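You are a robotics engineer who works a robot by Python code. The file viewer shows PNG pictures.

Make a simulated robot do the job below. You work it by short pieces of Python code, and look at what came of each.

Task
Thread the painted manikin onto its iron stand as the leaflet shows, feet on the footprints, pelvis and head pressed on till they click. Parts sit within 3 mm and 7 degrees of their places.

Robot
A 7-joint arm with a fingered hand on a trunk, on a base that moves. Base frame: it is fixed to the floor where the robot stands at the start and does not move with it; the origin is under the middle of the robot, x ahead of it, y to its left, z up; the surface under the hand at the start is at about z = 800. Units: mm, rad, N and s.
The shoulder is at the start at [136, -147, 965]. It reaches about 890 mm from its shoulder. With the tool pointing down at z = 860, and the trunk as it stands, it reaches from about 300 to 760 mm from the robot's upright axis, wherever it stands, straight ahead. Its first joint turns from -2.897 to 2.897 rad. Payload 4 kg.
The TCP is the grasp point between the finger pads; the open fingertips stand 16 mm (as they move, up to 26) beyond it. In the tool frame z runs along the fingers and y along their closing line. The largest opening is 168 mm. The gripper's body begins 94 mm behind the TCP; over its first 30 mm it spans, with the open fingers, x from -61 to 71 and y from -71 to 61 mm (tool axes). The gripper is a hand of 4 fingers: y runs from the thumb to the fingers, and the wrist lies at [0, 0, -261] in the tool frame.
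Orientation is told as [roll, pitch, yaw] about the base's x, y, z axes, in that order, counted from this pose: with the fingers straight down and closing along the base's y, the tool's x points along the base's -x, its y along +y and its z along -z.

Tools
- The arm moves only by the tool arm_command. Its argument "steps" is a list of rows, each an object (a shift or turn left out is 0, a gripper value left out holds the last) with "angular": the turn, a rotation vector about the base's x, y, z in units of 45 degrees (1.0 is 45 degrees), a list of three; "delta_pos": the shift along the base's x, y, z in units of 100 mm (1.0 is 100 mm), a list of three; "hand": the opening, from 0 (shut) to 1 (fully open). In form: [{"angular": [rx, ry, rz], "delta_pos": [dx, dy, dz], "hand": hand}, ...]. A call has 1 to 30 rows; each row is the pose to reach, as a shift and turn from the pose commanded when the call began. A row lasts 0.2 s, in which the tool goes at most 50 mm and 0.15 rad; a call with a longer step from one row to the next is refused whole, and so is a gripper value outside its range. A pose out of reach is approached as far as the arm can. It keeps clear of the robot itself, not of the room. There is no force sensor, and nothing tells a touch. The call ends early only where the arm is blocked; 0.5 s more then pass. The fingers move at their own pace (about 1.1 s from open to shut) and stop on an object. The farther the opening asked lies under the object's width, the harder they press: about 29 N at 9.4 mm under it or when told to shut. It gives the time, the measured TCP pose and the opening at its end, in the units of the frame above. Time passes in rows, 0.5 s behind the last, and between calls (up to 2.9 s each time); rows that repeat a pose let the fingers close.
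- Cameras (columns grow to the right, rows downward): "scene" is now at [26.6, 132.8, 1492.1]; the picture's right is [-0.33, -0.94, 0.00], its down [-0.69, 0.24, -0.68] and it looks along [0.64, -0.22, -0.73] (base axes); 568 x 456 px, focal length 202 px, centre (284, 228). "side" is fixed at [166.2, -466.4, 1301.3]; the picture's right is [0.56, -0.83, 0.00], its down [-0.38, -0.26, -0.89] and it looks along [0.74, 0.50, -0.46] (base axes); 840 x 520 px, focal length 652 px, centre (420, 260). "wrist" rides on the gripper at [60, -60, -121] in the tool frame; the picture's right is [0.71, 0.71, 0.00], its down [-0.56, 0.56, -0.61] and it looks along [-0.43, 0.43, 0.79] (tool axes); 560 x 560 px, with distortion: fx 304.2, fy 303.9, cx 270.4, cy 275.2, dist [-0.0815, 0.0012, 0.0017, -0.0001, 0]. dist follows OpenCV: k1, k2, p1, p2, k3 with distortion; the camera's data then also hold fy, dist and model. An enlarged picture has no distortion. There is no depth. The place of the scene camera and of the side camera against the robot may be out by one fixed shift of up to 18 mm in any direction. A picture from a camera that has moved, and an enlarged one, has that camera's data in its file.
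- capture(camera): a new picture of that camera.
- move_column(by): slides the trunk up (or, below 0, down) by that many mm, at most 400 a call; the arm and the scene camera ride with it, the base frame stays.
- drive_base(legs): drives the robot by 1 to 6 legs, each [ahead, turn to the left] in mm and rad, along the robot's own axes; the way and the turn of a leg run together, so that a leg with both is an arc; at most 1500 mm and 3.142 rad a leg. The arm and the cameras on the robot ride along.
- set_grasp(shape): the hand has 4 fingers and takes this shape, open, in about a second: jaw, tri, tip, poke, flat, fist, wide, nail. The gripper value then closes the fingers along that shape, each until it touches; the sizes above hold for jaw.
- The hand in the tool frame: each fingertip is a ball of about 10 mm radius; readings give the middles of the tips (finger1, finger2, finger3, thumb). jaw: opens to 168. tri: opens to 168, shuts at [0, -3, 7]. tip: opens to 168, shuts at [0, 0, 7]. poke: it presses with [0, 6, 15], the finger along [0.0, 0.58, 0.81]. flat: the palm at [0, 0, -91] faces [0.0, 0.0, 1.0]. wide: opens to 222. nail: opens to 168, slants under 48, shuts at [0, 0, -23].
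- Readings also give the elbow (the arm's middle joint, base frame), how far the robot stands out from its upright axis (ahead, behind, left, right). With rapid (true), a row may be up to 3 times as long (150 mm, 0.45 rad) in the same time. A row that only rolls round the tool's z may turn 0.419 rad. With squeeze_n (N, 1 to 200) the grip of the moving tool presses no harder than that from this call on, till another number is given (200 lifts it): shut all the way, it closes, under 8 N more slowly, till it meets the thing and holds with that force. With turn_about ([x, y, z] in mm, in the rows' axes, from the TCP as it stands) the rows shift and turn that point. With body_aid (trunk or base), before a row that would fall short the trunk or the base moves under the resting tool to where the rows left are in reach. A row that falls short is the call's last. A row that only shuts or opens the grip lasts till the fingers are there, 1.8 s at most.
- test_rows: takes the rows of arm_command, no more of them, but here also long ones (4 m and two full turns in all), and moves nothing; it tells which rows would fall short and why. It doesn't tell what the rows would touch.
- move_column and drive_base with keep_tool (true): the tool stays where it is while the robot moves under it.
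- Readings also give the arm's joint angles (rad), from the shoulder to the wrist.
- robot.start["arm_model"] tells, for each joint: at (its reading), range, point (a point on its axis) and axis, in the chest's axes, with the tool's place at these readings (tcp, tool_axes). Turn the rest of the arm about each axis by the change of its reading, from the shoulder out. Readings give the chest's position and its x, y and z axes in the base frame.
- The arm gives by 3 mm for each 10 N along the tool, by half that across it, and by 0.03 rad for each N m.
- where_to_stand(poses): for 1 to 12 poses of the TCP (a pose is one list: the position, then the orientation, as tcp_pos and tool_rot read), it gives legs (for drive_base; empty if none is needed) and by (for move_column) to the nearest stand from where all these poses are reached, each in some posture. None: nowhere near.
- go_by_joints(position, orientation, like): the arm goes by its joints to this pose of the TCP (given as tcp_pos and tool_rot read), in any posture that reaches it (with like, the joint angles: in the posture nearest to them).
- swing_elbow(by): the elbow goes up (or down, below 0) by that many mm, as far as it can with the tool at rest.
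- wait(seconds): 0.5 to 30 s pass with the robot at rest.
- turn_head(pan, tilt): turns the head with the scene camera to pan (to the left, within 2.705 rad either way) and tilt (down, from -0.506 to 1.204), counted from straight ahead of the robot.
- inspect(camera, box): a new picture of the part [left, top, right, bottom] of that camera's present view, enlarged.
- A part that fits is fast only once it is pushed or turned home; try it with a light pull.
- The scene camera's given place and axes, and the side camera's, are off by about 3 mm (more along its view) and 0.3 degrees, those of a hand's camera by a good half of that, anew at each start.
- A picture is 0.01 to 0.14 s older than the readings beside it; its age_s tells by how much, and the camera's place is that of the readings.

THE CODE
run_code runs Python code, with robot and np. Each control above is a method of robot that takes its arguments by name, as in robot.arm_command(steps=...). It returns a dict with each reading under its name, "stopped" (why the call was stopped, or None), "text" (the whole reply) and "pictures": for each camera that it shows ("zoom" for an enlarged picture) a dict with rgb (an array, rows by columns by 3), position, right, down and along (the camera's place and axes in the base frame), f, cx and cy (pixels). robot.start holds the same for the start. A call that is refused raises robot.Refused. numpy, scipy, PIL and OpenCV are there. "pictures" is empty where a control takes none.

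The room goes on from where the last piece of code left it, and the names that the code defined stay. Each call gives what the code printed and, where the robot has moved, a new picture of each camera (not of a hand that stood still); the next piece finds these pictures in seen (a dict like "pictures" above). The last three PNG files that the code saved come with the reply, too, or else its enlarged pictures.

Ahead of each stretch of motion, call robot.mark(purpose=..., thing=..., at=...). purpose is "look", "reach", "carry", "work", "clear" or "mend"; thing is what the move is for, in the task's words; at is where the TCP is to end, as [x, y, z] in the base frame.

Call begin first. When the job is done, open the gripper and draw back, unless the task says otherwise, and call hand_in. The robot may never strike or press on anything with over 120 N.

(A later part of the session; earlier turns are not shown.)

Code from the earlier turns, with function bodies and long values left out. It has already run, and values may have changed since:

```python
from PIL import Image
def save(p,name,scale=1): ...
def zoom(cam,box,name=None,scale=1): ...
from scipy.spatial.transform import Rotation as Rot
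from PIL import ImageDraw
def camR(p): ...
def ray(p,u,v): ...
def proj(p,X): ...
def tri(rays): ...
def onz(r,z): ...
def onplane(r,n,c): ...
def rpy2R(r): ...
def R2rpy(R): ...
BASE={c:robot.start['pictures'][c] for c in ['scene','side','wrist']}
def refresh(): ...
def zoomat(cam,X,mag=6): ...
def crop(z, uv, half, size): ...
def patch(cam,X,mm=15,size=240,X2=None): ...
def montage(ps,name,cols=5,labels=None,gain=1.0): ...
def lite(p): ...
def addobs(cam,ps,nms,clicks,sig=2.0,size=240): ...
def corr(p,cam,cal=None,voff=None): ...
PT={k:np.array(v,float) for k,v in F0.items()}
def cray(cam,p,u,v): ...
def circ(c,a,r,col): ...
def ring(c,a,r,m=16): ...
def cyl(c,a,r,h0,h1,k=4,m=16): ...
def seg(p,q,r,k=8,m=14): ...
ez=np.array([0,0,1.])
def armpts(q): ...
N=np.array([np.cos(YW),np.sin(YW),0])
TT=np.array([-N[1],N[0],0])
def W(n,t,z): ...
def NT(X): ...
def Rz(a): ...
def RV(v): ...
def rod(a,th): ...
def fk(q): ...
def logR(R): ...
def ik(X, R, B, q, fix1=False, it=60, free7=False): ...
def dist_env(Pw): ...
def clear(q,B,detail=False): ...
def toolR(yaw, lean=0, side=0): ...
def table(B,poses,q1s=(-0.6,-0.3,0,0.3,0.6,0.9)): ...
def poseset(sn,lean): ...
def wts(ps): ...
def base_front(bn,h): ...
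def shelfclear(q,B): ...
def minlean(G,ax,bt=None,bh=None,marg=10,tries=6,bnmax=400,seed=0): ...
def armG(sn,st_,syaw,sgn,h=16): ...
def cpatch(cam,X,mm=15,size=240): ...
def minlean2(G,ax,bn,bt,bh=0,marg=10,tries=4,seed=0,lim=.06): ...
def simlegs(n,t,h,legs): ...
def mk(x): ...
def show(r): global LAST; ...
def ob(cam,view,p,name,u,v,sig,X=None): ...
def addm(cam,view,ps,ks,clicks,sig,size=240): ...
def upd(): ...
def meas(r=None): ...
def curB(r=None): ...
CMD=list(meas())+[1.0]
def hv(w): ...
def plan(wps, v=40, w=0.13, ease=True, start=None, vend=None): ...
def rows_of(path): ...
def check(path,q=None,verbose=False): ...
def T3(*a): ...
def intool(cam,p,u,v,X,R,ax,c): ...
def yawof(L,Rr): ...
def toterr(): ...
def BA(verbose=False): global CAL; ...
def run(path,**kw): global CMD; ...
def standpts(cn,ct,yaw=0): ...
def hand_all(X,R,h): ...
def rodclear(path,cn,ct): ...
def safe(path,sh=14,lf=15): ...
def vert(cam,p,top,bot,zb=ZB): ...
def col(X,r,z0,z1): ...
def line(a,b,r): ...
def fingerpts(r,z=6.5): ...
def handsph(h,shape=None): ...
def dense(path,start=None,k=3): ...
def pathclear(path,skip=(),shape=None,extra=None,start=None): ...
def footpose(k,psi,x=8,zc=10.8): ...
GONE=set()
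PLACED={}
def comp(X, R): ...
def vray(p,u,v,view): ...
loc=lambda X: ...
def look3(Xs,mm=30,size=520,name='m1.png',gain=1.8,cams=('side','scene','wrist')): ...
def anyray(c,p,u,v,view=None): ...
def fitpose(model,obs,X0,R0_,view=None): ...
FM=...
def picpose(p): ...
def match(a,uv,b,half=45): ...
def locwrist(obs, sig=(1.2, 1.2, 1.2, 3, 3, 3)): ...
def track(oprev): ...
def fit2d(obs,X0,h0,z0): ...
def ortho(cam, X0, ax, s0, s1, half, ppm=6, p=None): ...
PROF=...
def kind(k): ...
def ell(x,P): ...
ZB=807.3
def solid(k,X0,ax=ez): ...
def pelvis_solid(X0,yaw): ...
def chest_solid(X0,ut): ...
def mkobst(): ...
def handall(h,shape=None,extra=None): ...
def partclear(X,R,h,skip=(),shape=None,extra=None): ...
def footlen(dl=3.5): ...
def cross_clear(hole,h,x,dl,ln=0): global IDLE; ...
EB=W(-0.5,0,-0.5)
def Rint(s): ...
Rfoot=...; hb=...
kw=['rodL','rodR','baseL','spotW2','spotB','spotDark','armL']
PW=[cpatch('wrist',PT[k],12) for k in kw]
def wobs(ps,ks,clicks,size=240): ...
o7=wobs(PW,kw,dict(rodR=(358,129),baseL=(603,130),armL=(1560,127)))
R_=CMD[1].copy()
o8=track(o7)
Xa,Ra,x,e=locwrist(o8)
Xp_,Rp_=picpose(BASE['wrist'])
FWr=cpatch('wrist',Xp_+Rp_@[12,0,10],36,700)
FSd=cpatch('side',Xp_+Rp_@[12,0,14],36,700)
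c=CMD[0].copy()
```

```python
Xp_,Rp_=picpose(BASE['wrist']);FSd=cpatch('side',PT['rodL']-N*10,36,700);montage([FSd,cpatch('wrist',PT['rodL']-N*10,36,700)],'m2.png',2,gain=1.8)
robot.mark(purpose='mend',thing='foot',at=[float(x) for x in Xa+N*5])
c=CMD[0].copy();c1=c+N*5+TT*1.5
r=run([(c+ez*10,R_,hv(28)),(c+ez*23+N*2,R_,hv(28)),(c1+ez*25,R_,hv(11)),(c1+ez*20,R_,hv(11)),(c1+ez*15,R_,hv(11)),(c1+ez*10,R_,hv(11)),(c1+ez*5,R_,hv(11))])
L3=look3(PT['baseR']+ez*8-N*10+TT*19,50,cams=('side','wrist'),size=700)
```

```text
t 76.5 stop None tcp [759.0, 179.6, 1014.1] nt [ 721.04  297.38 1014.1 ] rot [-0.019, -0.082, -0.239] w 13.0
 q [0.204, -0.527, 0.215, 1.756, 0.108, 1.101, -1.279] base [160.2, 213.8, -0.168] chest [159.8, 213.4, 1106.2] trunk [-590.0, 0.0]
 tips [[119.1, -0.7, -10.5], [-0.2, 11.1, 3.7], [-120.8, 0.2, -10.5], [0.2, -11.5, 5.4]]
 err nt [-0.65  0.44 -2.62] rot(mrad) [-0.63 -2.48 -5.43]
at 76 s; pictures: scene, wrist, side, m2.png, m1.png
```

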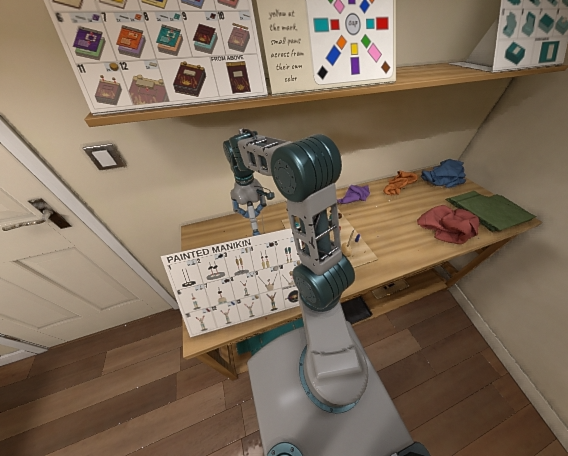

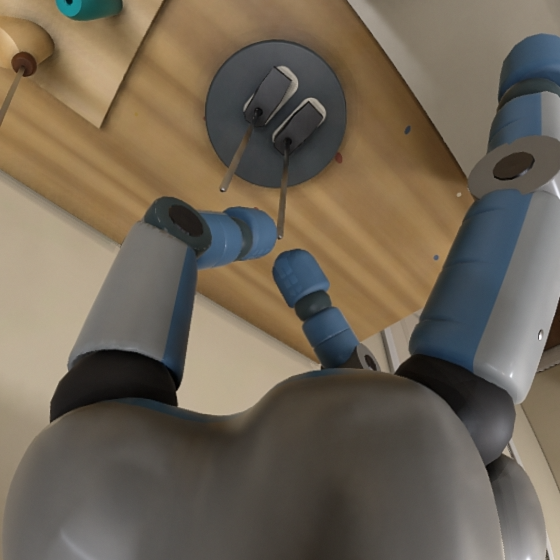

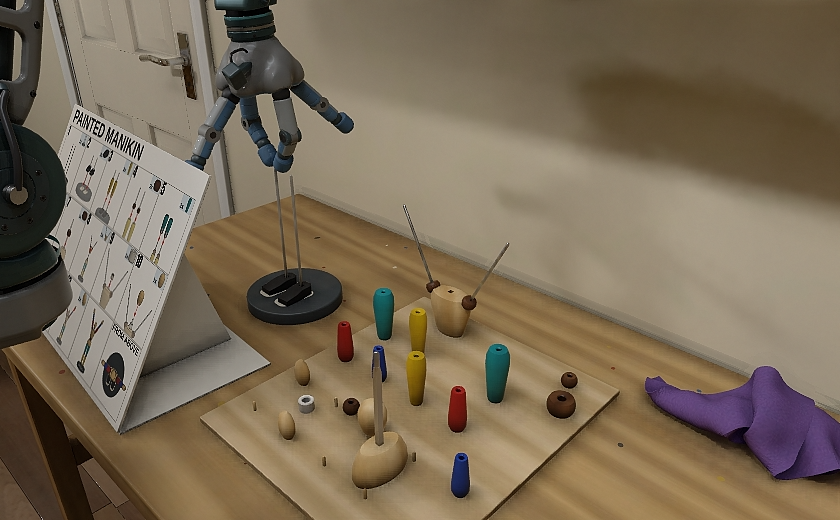

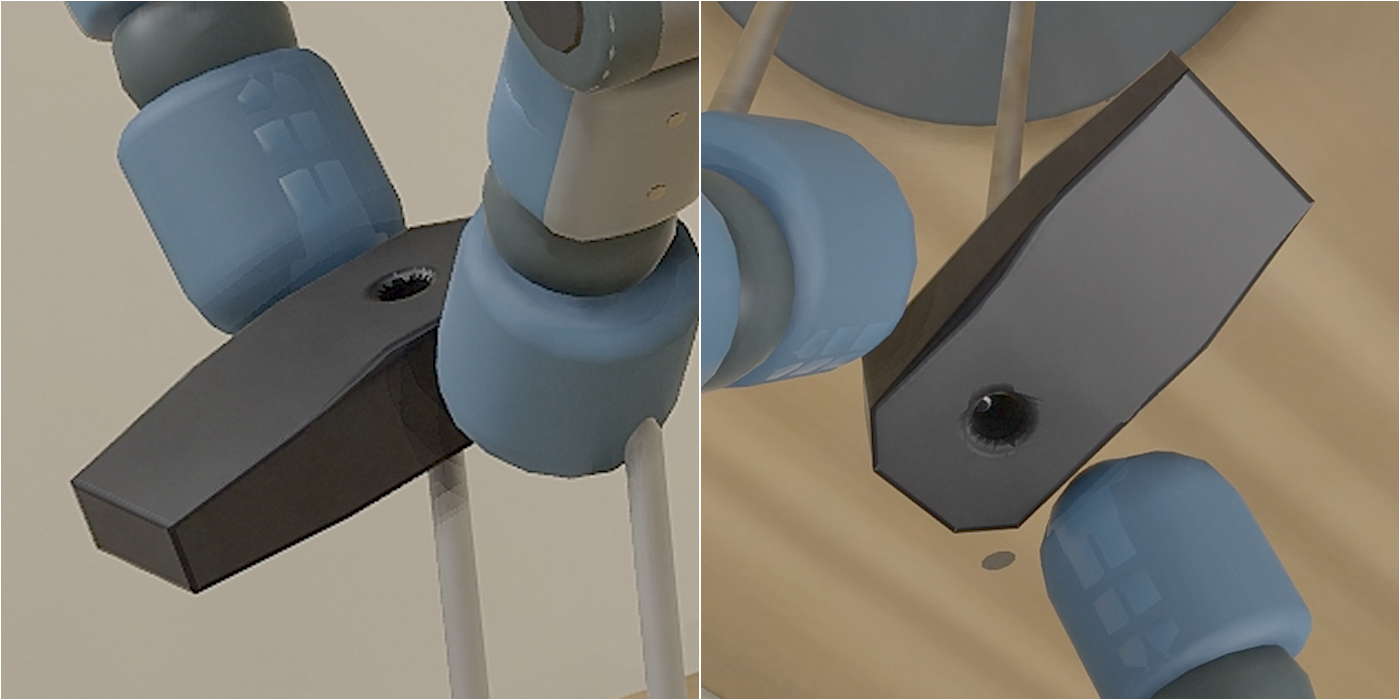

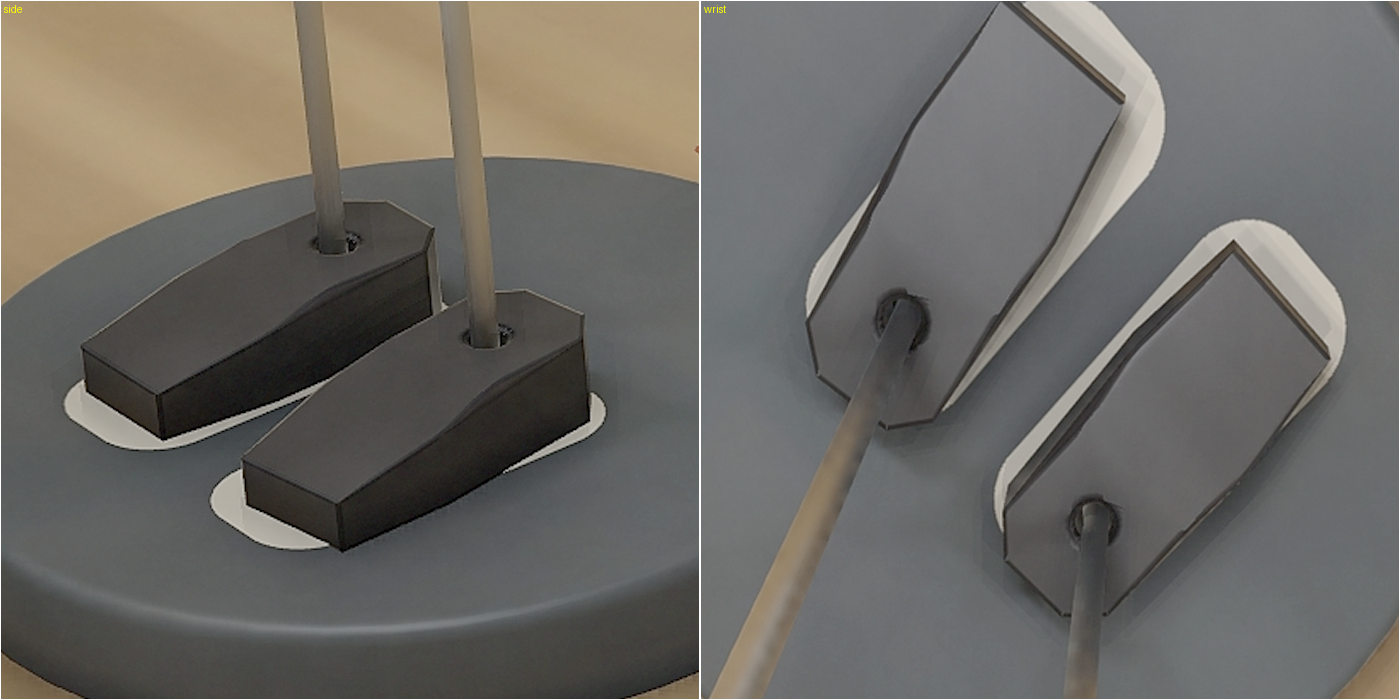

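```python
ZS=PT['baseL'][2];SY=yawof(PT['rodL'],PT['rodR']);SN=Rz(np.radians(SY))@[1,0,0];ST=np.cross(ez,SN)
def footyaw(p,clicks,rod):
    o=[('side',p,k,u,v,.3) for k,u,v in clicks];Xo,h,e=fit2d(o,PT[rod],SY+180,ZS);print(rod,'off',NT(Xo-PT[rod]),'yaw err',h-(SY+180),e);return Xo,h
FL=footyaw(L3['side'],[('toeTR',82,349),('toeTL',159,393),('toeBR',86,391),('toeBL',163,440),('h2TL',434,227),('h2TR',387,201),('h1TL',428,249)],'baseL')
FR=footyaw(L3['side'],[('toeTR',242,458),('toeTL',338,503),('toeBR',246,503),('toeBL',342,551),('h2TL',584,315),('h2TR',526,290),('h1BL',590,421)],'baseR')
sup=[list(W(n_,256.6-3,z))+[3] for z in np.arange(803,965,8) for n_ in np.arange(590-(z-802)*.53,410+(z-803)*.57,-8)]
PLACED['support']=sup;PLACED['footLp']=line(FL[0]+ez*2+SN*2,FL[0]+ez*0-SN*28,12);mkobst()
rr=75;hh=(rr-10)/84;Rn=toolR(SY+45,2)
uR=Rz(np.radians(FR[1]))@[1,0,0];vR=np.cross(ez,uR)
tipc=FR[0]+uR*28+vR*(11.2+12+5)
tl=np.array([[rr,0,7],[0,rr,7],[-rr,0,7],[0,-rr,7]])@Rn.T;i=np.argmax(tl@(SN-ST));print(i,NT(tl))
Xn=np.r_[(tipc-tl[i])[:2],0];Xn[2]=ZS+2.5+11-tl[i][2];print(NT(Xn))
SHAPE='jaw';c,R_=CMD[0].copy(),CMD[1].copy();st=(c+ez*20,R_,1.0)
path=plan([(W(690,283,1018),toolR(SY+35,3),hh),(W(660,280,975),Rn,hh),(W(642,280,910),Rn,hh),(Xn+ez*25,Rn,hh),(Xn+ez*.5,Rn,hh)],v=26,start=st)
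safe(path,lf=0);pathclear(path,start=st)
```

```text
baseL off [ 0.81 -0.44  0.  ] yaw err 0.503153747896647 [0.46 0.29 0.25 0.29 0.16 0.27 0.14]
baseR off [ 0.31 -0.68 -0.  ] yaw err 7.571323026465308 [0.17 0.13 0.36 0.03 0.26 0.25 0.12]
3 [[-54.81 -50.89  -8.92]
 [-50.62  55.09  -8.77]
 [ 55.3   50.89  -5.07]
 [ 51.11 -55.09  -5.22]]
[639.2  280.63 836.43]
rows 14 shelf 44 leaflet 23 ikerr 0.2 q [ 0.37 -0.74  0.42  2.21  0.01  0.47 -1.97]
parts clear 10.6 support [639, 281, 837]
at 76 s; pictures: none, as the robot has not moved
```

```python
robot.mark(purpose='reach',thing='foot',at=[float(x) for x in Xn])
SHAPE='tip';r=run([(c+ez*9,R_,hv(11)),(c+ez*20,R_,hv(11))])
r=robot.set_grasp(shape='jaw');show(r);SHAPE='jaw';CMD[2]=1.0
r=run(path)
L3=look3(tipc+ez*8+ST*12,45,cams=('side','wrist'),size=700)
```

```text
t 77.4 stop None tcp [757.8, 178.2, 1037.0] nt [ 720.08  295.81 1037.  ] rot [-0.019, -0.082, -0.239] w 11.4
 q [0.195, -0.52, 0.195, 1.709, 0.124, 1.168, -1.297] base [160.2, 213.8, -0.168] chest [159.9, 213.2, 1106.2] trunk [-590.0, 0.0]
 tips [[124.4, -0.6, -13.1], [0.4, 15.3, 6.4], [-124.4, -0.1, -12.7], [0.3, -14.5, 6.5]]
 err nt [-1.61 -1.13  0.28] rot(mrad) [-0.63 -2.48 -5.43]
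t 78.3 stop None tcp [757.7, 178.2, 1036.9] nt [ 719.98  295.79 1036.9 ] rot [-0.019, -0.082, -0.239] w 167.9
 q [0.195, -0.52, 0.195, 1.709, 0.126, 1.168, -1.297] base [160.2, 213.8, -0.168] chest [159.8, 213.3, 1106.2] trunk [-590.0, 0.0]
 tips [[96.7, 0.0, 6.1], [-0.3, 86.4, 8.5], [-94.5, 0.4, 6.8], [0.5, -90.0, 8.2]]
t 81.5 stop None tcp [674.4, 175.1, 835.9] nt [638.22 279.56 835.9 ] rot [-0.021, -0.018, 0.583] w 130.0
 q [0.407, -0.789, 0.438, 2.189, 0.014, 0.49, -1.95] base [160.2, 213.8, -0.168] chest [159.7, 211.8, 1106.0] trunk [-590.0, 0.0]
 tips [[74.3, 0.4, 7.9], [0.0, 73.9, 7.8], [-73.7, -0.5, 7.0], [0.5, -75.4, 6.9]]
 err nt [-0.99 -1.07 -1.03] rot(mrad) [-3.19  7.44 -4.23]
at 82 s; pictures: scene, wrist, side, m1.png
```

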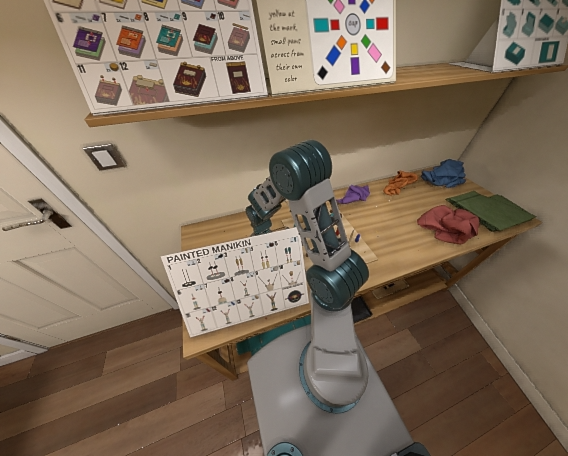

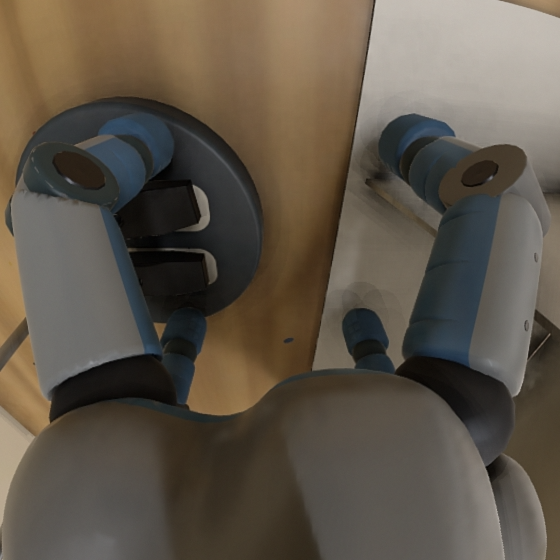

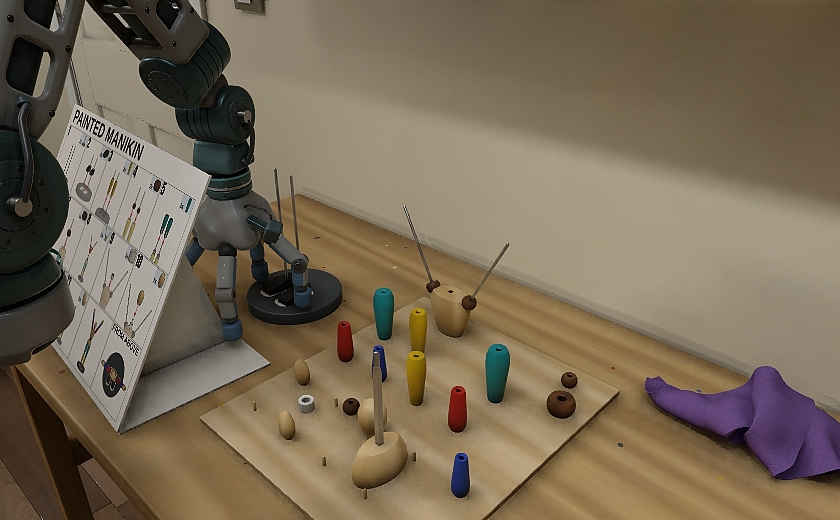

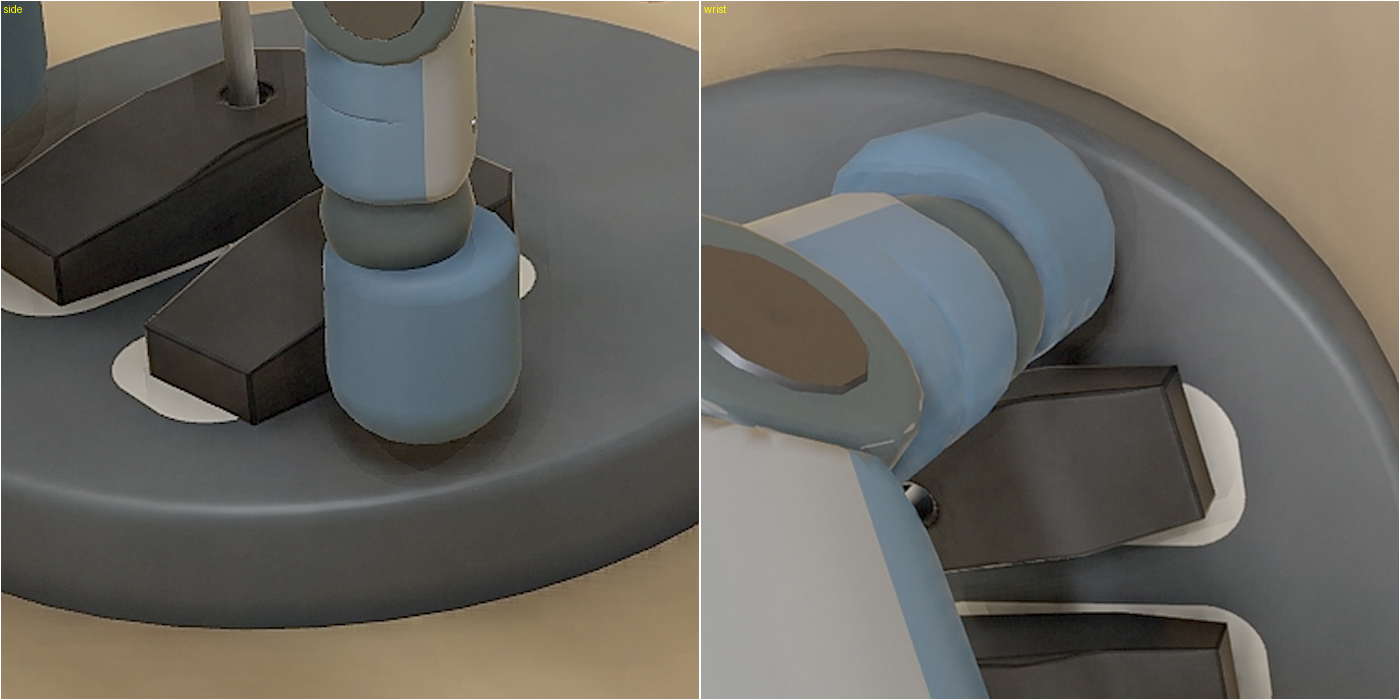

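```python
def fpt(F,k): return F[0]+Rz(np.radians(F[1]))@FM[k]
p=L3['wrist'];o=[(p,fpt(FR,k),u_-700,v_) for k,u_,v_ in [('toeBL',1176,366),('toeTL',1165,383),('toeTR',1204,517),('toeBR',1215,492)]]+[(p,fpt(FL,k),u_-700,v_) for k,u_,v_ in [('toeBL',1226,623),('toeTL',1221,648)]]
Xa,Ra,x,e=locwrist(o);print(NT(Xa),x,e)
tp=Xa+Ra@[0,-75,7];print('tip',NT(tp),'local',(tp-FR[0])@uR,(tp-FR[0])@vR,'side px',proj(corr(L3['side'],'side'),tp))
gap=(tp-FR[0])@vR-11.2-12.3;push=gap+28*np.tan(np.radians(7.0))+0.3;print(gap,push)
piv=CMD[0]+CMD[1]@[75,0,7];ang=push/106.
c,R_=CMD[0].copy(),CMD[1].copy()
robot.mark(purpose='work',thing='foot',at=[float(x) for x in piv+Rz(ang)@(c-piv)])
r=run([(piv+Rz(ang*s)@(c-piv)-ez*.8,Rz(ang*s)@R_,CMD[2]) for s in (.4,.7,.9,1.0)])
L3=look3(tipc+ez*8+ST*12,45,cams=('side','wrist'),size=700)
```

```text
[638.62 278.68 836.16] [ 1.54 -0.11 -0.12 -0.57  0.76 -0.96] [1.39 1.63 0.79 1.01 1.51 2.35]
tip [689.41 223.33 830.64] local 29.101346734240096 30.31627372559787 side px [406.38 359.71]
6.8162737255978705 10.5542414308792
t 82.7 stop None tcp [670.2, 182.2, 835.4] nt [632.95 285.9  835.4 ] rot [-0.02, -0.028, 0.686] w 130.0
 q [0.414, -0.815, 0.431, 2.204, 0.007, 0.475, -2.032] base [160.2, 213.8, -0.168] chest [159.5, 211.8, 1106.0] trunk [-590.0, 0.0]
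 tips [[74.3, 0.4, 7.9], [0.0, 73.9, 7.8], [-73.7, -0.5, 7.0], [0.5, -75.4, 6.9]]
 err nt [-0.93  0.08 -0.73] rot(mrad) [ 4.22  1.19 -0.76]
at 83 s; pictures: scene, wrist, side, m1.png
```

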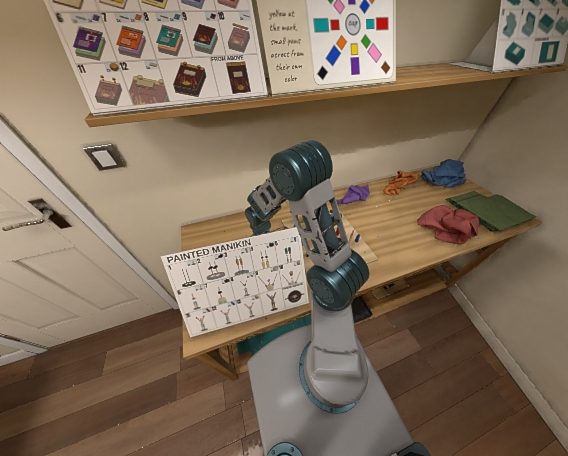

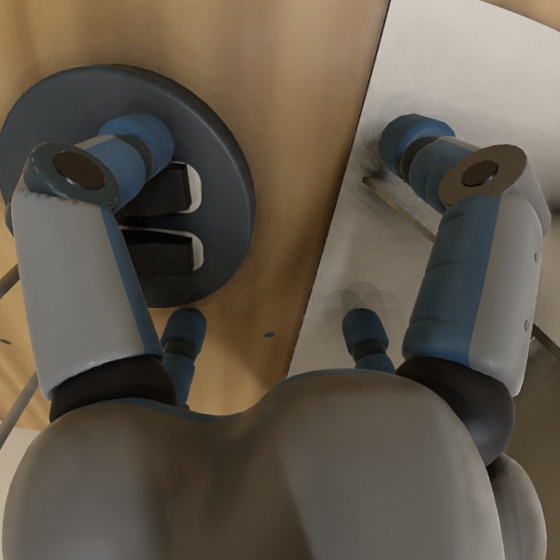

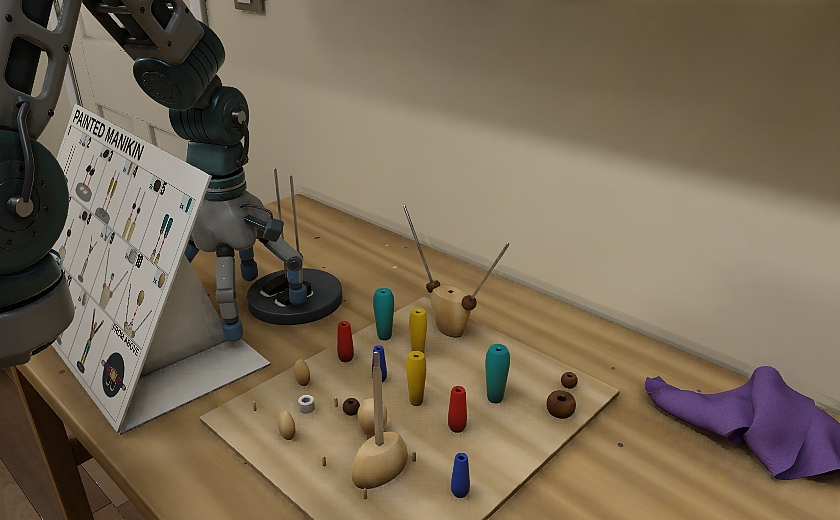

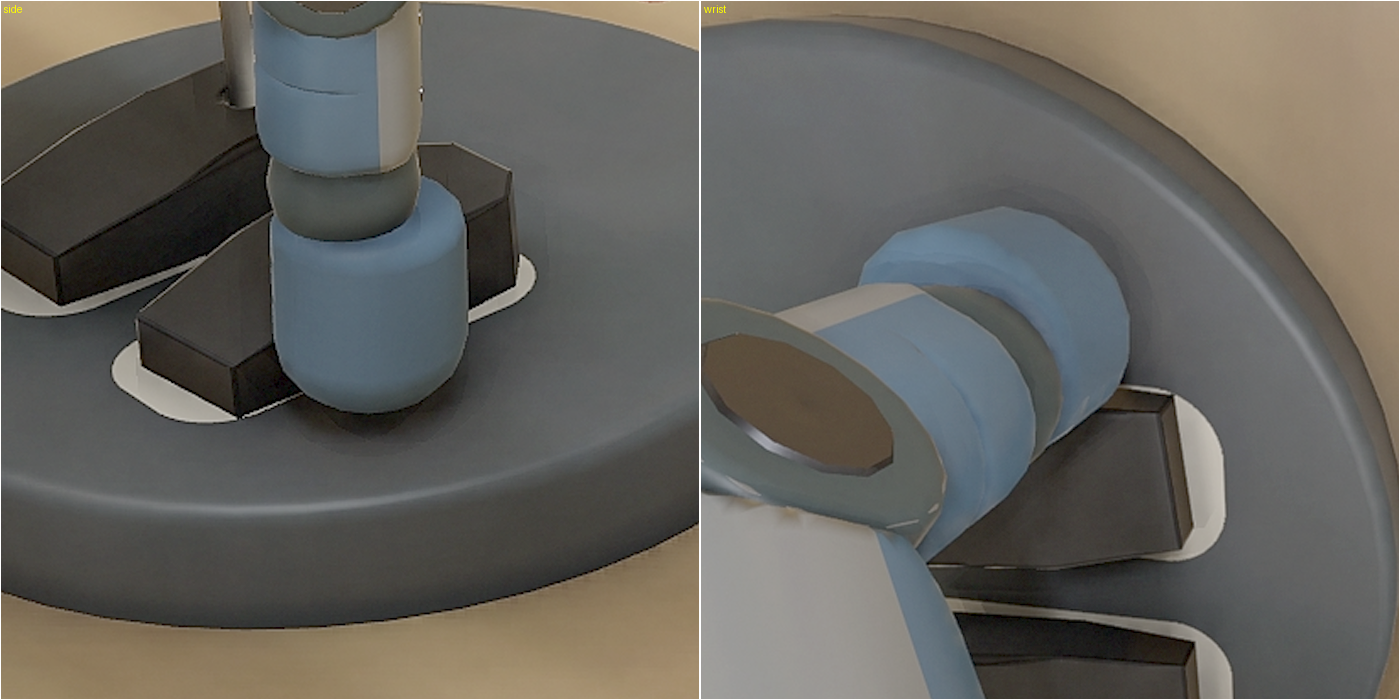

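```python
FR=footyaw(L3['side'],[('toeTR',136,321),('toeTL',233,367),('toeBR',140,365),('toeBL',237,416),('h2TL',511,169),('h2TR',453,143),('h1BL',516,285)],'baseR')
rem=FR[1]-(SY+180)
if rem>2:
    ang=(28*np.tan(np.radians(rem-.3))+.2)/106;c,R_=CMD[0].copy(),CMD[1].copy()
    r=run([(piv+Rz(ang*s)@(c-piv),Rz(ang*s)@R_,CMD[2]) for s in (.6,1.0)])
    L3=look3(tipc+ez*8+ST*12,45,cams=('side','wrist'),size=700)
```

```text
baseR off [ 0.48  0.15 -0.  ] yaw err 4.841350027180425 [0.61 0.09 0.33 0.37 0.04 0.24 0.11]
t 83.4 stop None tcp [669.5, 183.0, 837.4] nt [632.13 286.58 837.4 ] rot [-0.02, -0.025, 0.703] w 130.0
 q [0.414, -0.82, 0.428, 2.206, 0.005, 0.476, -2.044] base [160.2, 213.8, -0.168] chest [159.6, 211.8, 1106.0] trunk [-590.0, 0.0]
 tips [[74.3, 0.4, 7.9], [0.0, 73.9, 7.8], [-73.7, -0.5, 7.0], [0.5, -75.4, 6.9]]
 err nt [-0.45 -0.36  1.27] rot(mrad) [ 1.91  3.22 -6.63]
at 84 s; pictures: scene, wrist, side, m1.png
```

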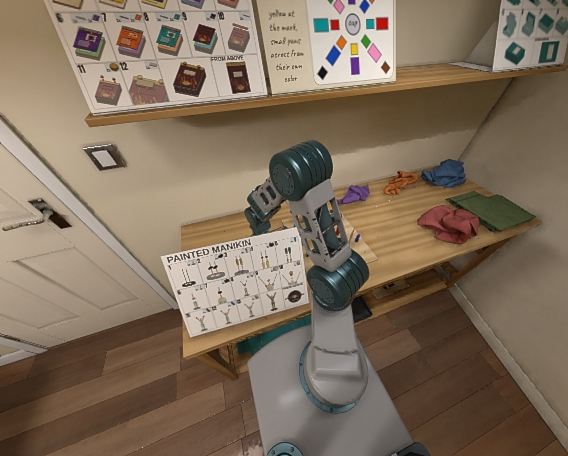

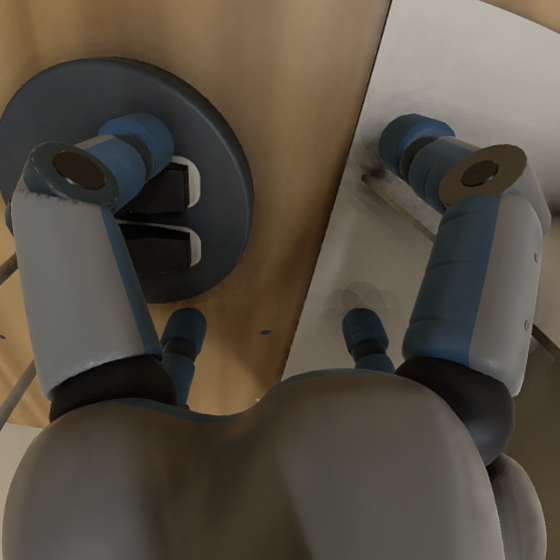

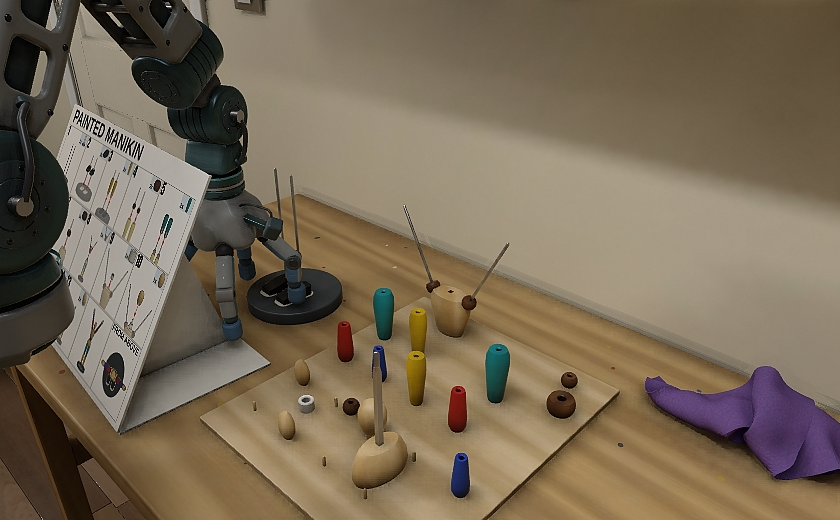

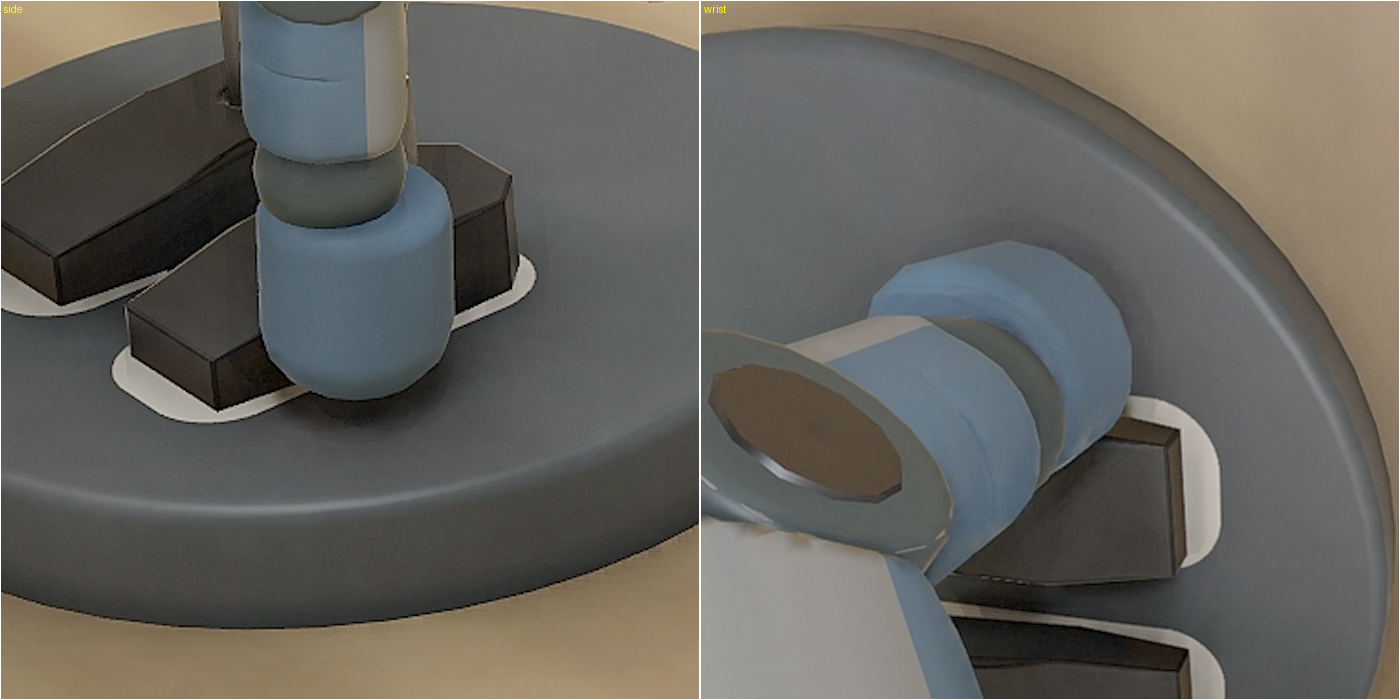

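```python
PLACED['footRp']=line(PT['baseR']+ez*2+SN*2,PT['baseR']-SN*28,12);mkobst()
CZ=9.0
def gpose(base,h,R,ax=ez): return base+ax*h-R[:,2]*CZ
def pbase(k): return np.r_[PT[k][:2],ZB]
def bestyaw(k,h,Rp,w,cands=range(-90,91,10),top=130):
    out=[]
    for dp in cands:
        R=Rz(np.radians(dp))@Rp;X=gpose(pbase(k),h,R)
        c=min(partclear(X+ez*dz,R,hv(w),(k,)) for dz in range(0,top,14));q,e=ik(X,R,curB(),np.array([.4,.1,.8,1.4,0,.9,-1.5]));cl=clear(q,curB())
        out.append((dp,c,round(e,1),cl[2],round(q[6],2)))
    return out
Rp=toolR(SY+45,8)
for k in ('yelA','yelB'):
    print(k)
    for o in bestyaw(k,44,Rp,36,range(-40,41,10)): print('  ',o)
```

```text
yelA
   (-40, (-7.8, 'tealL'), np.float64(0.0), 84, np.float64(-1.96))
   (-30, (-1.8, 'tealL'), np.float64(0.1), 85, np.float64(-2.13))
   (-20, (5.0, 'tealL'), np.float64(0.0), 87, np.float64(-2.29))
   (-10, (12.2, 'tealL'), np.float64(0.1), 88, np.float64(-2.46))
   (0, (16.0, 'yelB'), np.float64(0.0), 91, np.float64(-2.62))
   (10, (13.0, 'tealL'), np.float64(0.1), 93, np.float64(-2.78))
   (20, (7.5, 'tealL'), np.float64(0.0), 96, np.float64(-2.95))
   (30, (3.0, 'tealL'), np.float64(0.1), 147, np.float64(-2.97))
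   (40, (0.3, 'tealL'), np.float64(0.0), 141, np.float64(-2.97))
yelB
   (-40, (9.5, 'blueL'), np.float64(0.0), 90, np.float64(-2.12))
   (-30, (12.1, 'blueL'), np.float64(0.0), 92, np.float64(-2.29))
   (-20, (15.3, 'redR'), np.float64(0.1), 96, np.float64(-2.46))
   (-10, (19.6, 'redR'), np.float64(0.0), 99, np.float64(-2.62))
   (0, (24.8, 'redR'), np.float64(0.1), 103, np.float64(-2.79))
   (10, (21.5, 'redR'), np.float64(0.0), 107, np.float64(-2.95))
   (20, (15.5, 'redR'), np.float64(0.1), 159, np.float64(-2.97))
   (30, (9.7, 'redR'), np.float64(0.1), 177, np.float64(-2.97))
   (40, (5.5, 'redR'), np.float64(0.0), 179, np.float64(-2.97))
at 84 s; pictures: none, as the robot has not moved
```

```python
def pick_path(k,h,R,w,via,above=60,eb=None):
    X=gpose(pbase(k),h,R);Xc=X-(EB if eb is None else eb)
    return plan(list(via)+[(Xc+ez*above,R,hv(w)),(Xc,R,hv(w))],v=38),X
EB=W(-1,0,-0.5)
c,R_=CMD[0].copy(),CMD[1].copy();a=-.07
Rp=toolR(SY+45,8)
via=[(piv+Rz(a)@(c-piv)+ez*8,Rz(a)@R_,CMD[2]),(W(640,279,880),toolR(SY+45,2),hv(110)),(W(642,235,918),toolR(SY+45,3),hv(60)),(W(668,110,932),toolR(SY+45,6),hv(38))]
path,Xg=pick_path('yelA',44,Rp,36,via,above=55)
safe(path);pathclear(path[:2],('footRp',));assert pathclear(path[2:],('yelA',),start=path[1])>5;print(pathclear(path[:-3]))
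robot.mark(purpose='reach',thing='shin',at=[float(x) for x in Xg])
r=run(path);print(NT(Xg))
L3=look3(PT['baseR']+ez*8-N*10+TT*19,50,cams=('side',),size=700,name='m2.png')
Xp_,Rp_=picpose(BASE['wrist']);pw=cpatch('wrist',PT['yelA'],14,400);montage([pw,cpatch('side',PT['yelA']-ez*25,45,400)],'m1.png',2,gain=1.4)
```

```text
rows 12 shelf 140 leaflet 28 ikerr 0.1 q [ 0.73 -0.53  0.59  1.81 -0.04  0.61 -2.51]
parts clear 10.7 support [634, 286, 838]
parts clear 9.3 rodR [645, 209, 923]
parts clear 3.2 footRp [634, 286, 838]
3.2
t 86.4 stop None tcp [724.0, -76.7, 857.8] nt [727.02  38.77 857.8 ] rot [-0.097, -0.101, 0.594] w 35.3
 q [0.726, -0.522, 0.585, 1.824, -0.035, 0.597, -2.515] base [160.2, 213.8, -0.168] chest [159.4, 211.8, 1106.0] trunk [-590.0, 0.0]
 tips [[28.0, 0.8, 6.6], [0.5, 28.3, 6.7], [-27.4, -0.1, 6.8], [0.0, -27.7, 7.4]]
 err nt [-2.52  1.73 -2.91] rot(mrad) [-2.36 -0.28  1.94]
[728.54  37.05 860.21]
at 86 s; pictures: scene, wrist, side, m2.png, m1.png
```

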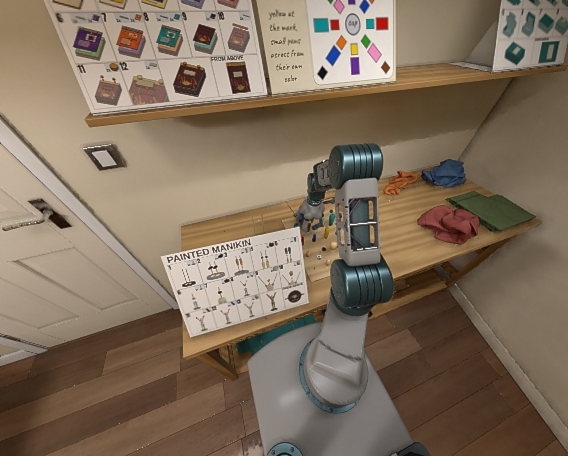

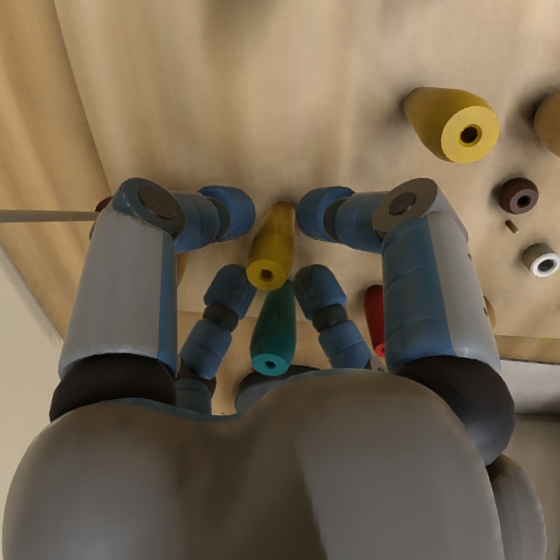

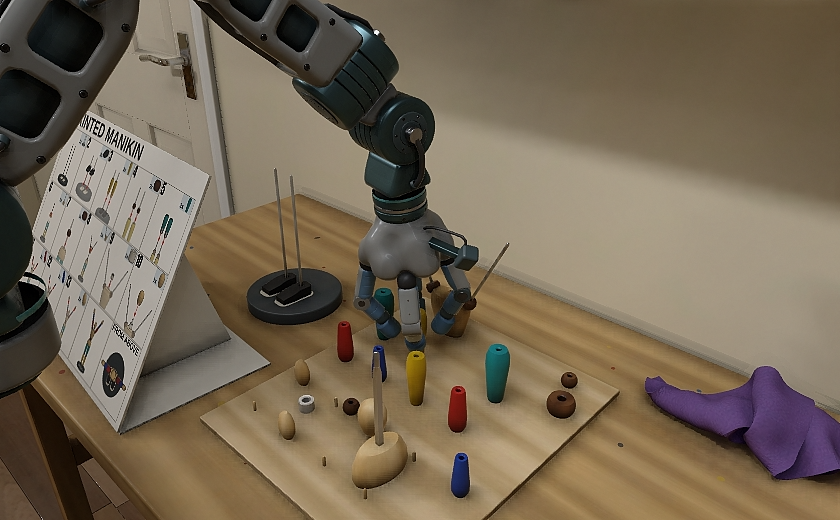

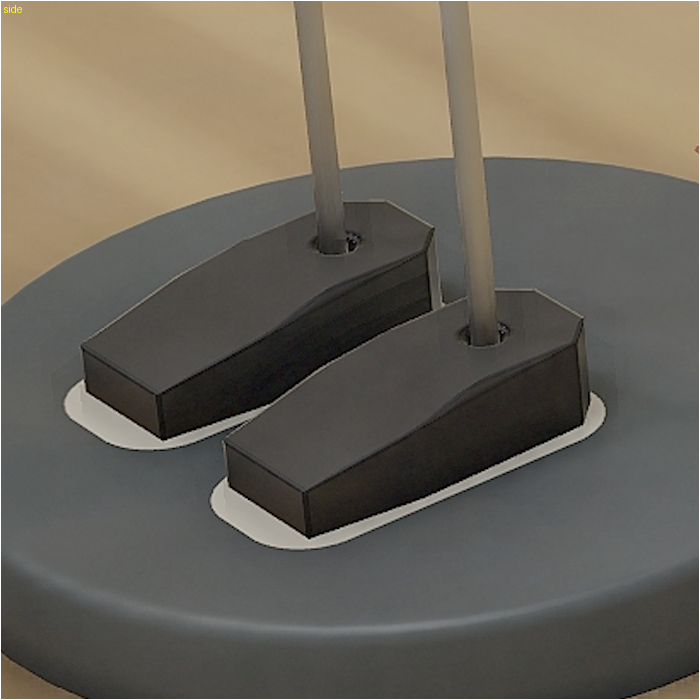

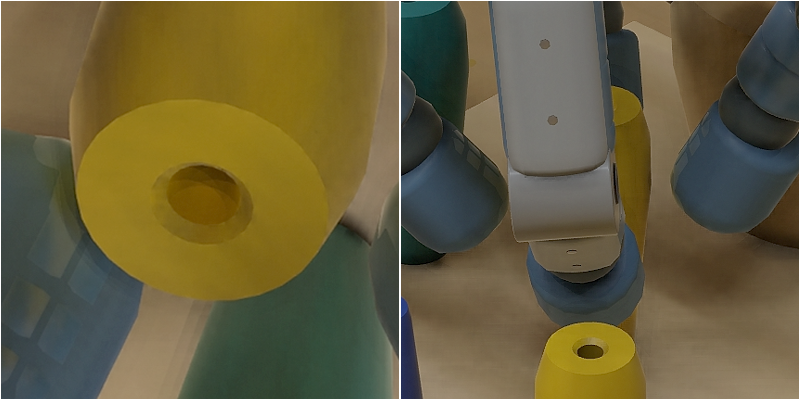

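```python
FR=footyaw(L3['side'],[('toeTR',224,442),('toeTL',306,491),('toeBR',228,485),('toeBL',309,539),('h2TL',583,319),('h2TR',535,289),('h1BL',583,424)],'baseR')
Xa,Ra,x,e=locwrist([(pw,PT['yelA'],203,202)]);d=Xg-Xa;print(NT(d))
c=CMD[0]+d*[1,1,.5];R_=CMD[1].copy()
r=run([(c,R_,hv(32)),(c,R_,0.)],squeeze_n=8)
robot.mark(purpose='carry',thing='shin',at=[float(x) for x in PT['rodR']-ez*80])
r=run([(c+ez*3,R_,0),(c+ez*10,R_,0),(c+ez*24,R_,0),(c+ez*50,R_,0),(c+ez*80,R_,0)])
GONE.add('yelA');mkobst()
def overlay(cam,X0,ax,kd,s0,s1,half,ppm=8,rod=None,gain=1.5):
    im,w=ortho(cam,X0,ax,s0,s1,half,ppm);raw=im.copy();im=Image.fromarray((255*(im/255.)**(1/gain)).astype(np.uint8));D=ImageDraw.Draw(im)
    px=lambda s,u:((u+half)*ppm,(s1-s)*ppm)
    if kd:
        z,rr=PROF[kd]
        for sg in (1,-1):
            for s in np.arange(0,z[-1]+.1,2): x,y=px(s,sg*np.interp(s,z,rr));D.ellipse([x-1,y-1,x+1,y+1],fill=(0,255,0))
    for s in np.arange(np.ceil(s0/5)*5,s1,5):
        x,y=px(s,0);D.line([x,y-3,x,y+3],fill=(255,0,255));D.text((2,y-5),'%d'%s,fill=(255,255,255))
    D.text((30,2),cam+' w=%s'%np.round(NT(w),2),fill=(255,255,0))
    return im,raw,w
def views(X0,ax,kd,s0,s1,half=22,ppm=8,name='m1.png',cams=('side','scene','wrist')):
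    out={c:overlay(c,X0,ax,kd,s0,s1,half,ppm) for c in cams};ims=[o[0] for o in out.values()]
    M=Image.new('RGB',(sum(i.width+4 for i in ims),ims[0].height));x=0
    for i in ims: M.paste(i,(x,0));x+=i.width+4
    M.save(name);return out
Xp_,Rp_=picpose(BASE['wrist']);HB=Rp.T@(pbase('yelA')-Xg);HA=Rp.T@ez
V=views(Xp_+Rp_@HB,Rp_@HA,'yel',-15,85)
```

```text
baseR off [ 0.41  0.25 -0.  ] yaw err 0.2502726109570972 [0.27 0.28 0.38 0.1  0.4  0.16 0.22]
[ 1.19 -1.12  0.47]
t 87.7 stop None tcp [724.8, -77.3, 859.3] nt [727.9   38.31 859.3 ] rot [-0.096, -0.101, 0.594] w 17.1
 q [0.728, -0.518, 0.585, 1.819, -0.035, 0.602, -2.519] base [160.2, 213.8, -0.168] chest [159.6, 211.7, 1105.9] trunk [-590.0, 0.0]
 tips [[19.3, 0.4, 6.9], [0.7, 20.5, 7.2], [-18.4, -0.7, 7.0], [0.4, -16.7, 7.2]]
 err nt [-2.83  2.38 -1.65] rot(mrad) [-1.63  0.4   2.05]
t 89.3 stop None tcp [725.5, -80.9, 940.2] nt [729.16  34.86 940.2 ] rot [-0.094, -0.099, 0.591] w 17.1
 q [0.717, -0.501, 0.419, 1.754, -0.045, 0.836, -2.512] base [160.2, 213.8, -0.168] chest [159.8, 211.6, 1105.9] trunk [-590.0, 0.0]
 tips [[18.5, 0.5, 5.8], [0.7, 20.5, 7.2], [-18.4, -0.7, 7.0], [-0.5, -17.4, 6.7]]
 err nt [-1.57 -1.07 -0.75] rot(mrad) [-1.54  3.22 -0.75]
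at 89 s; pictures: scene, wrist, side, m1.png
```

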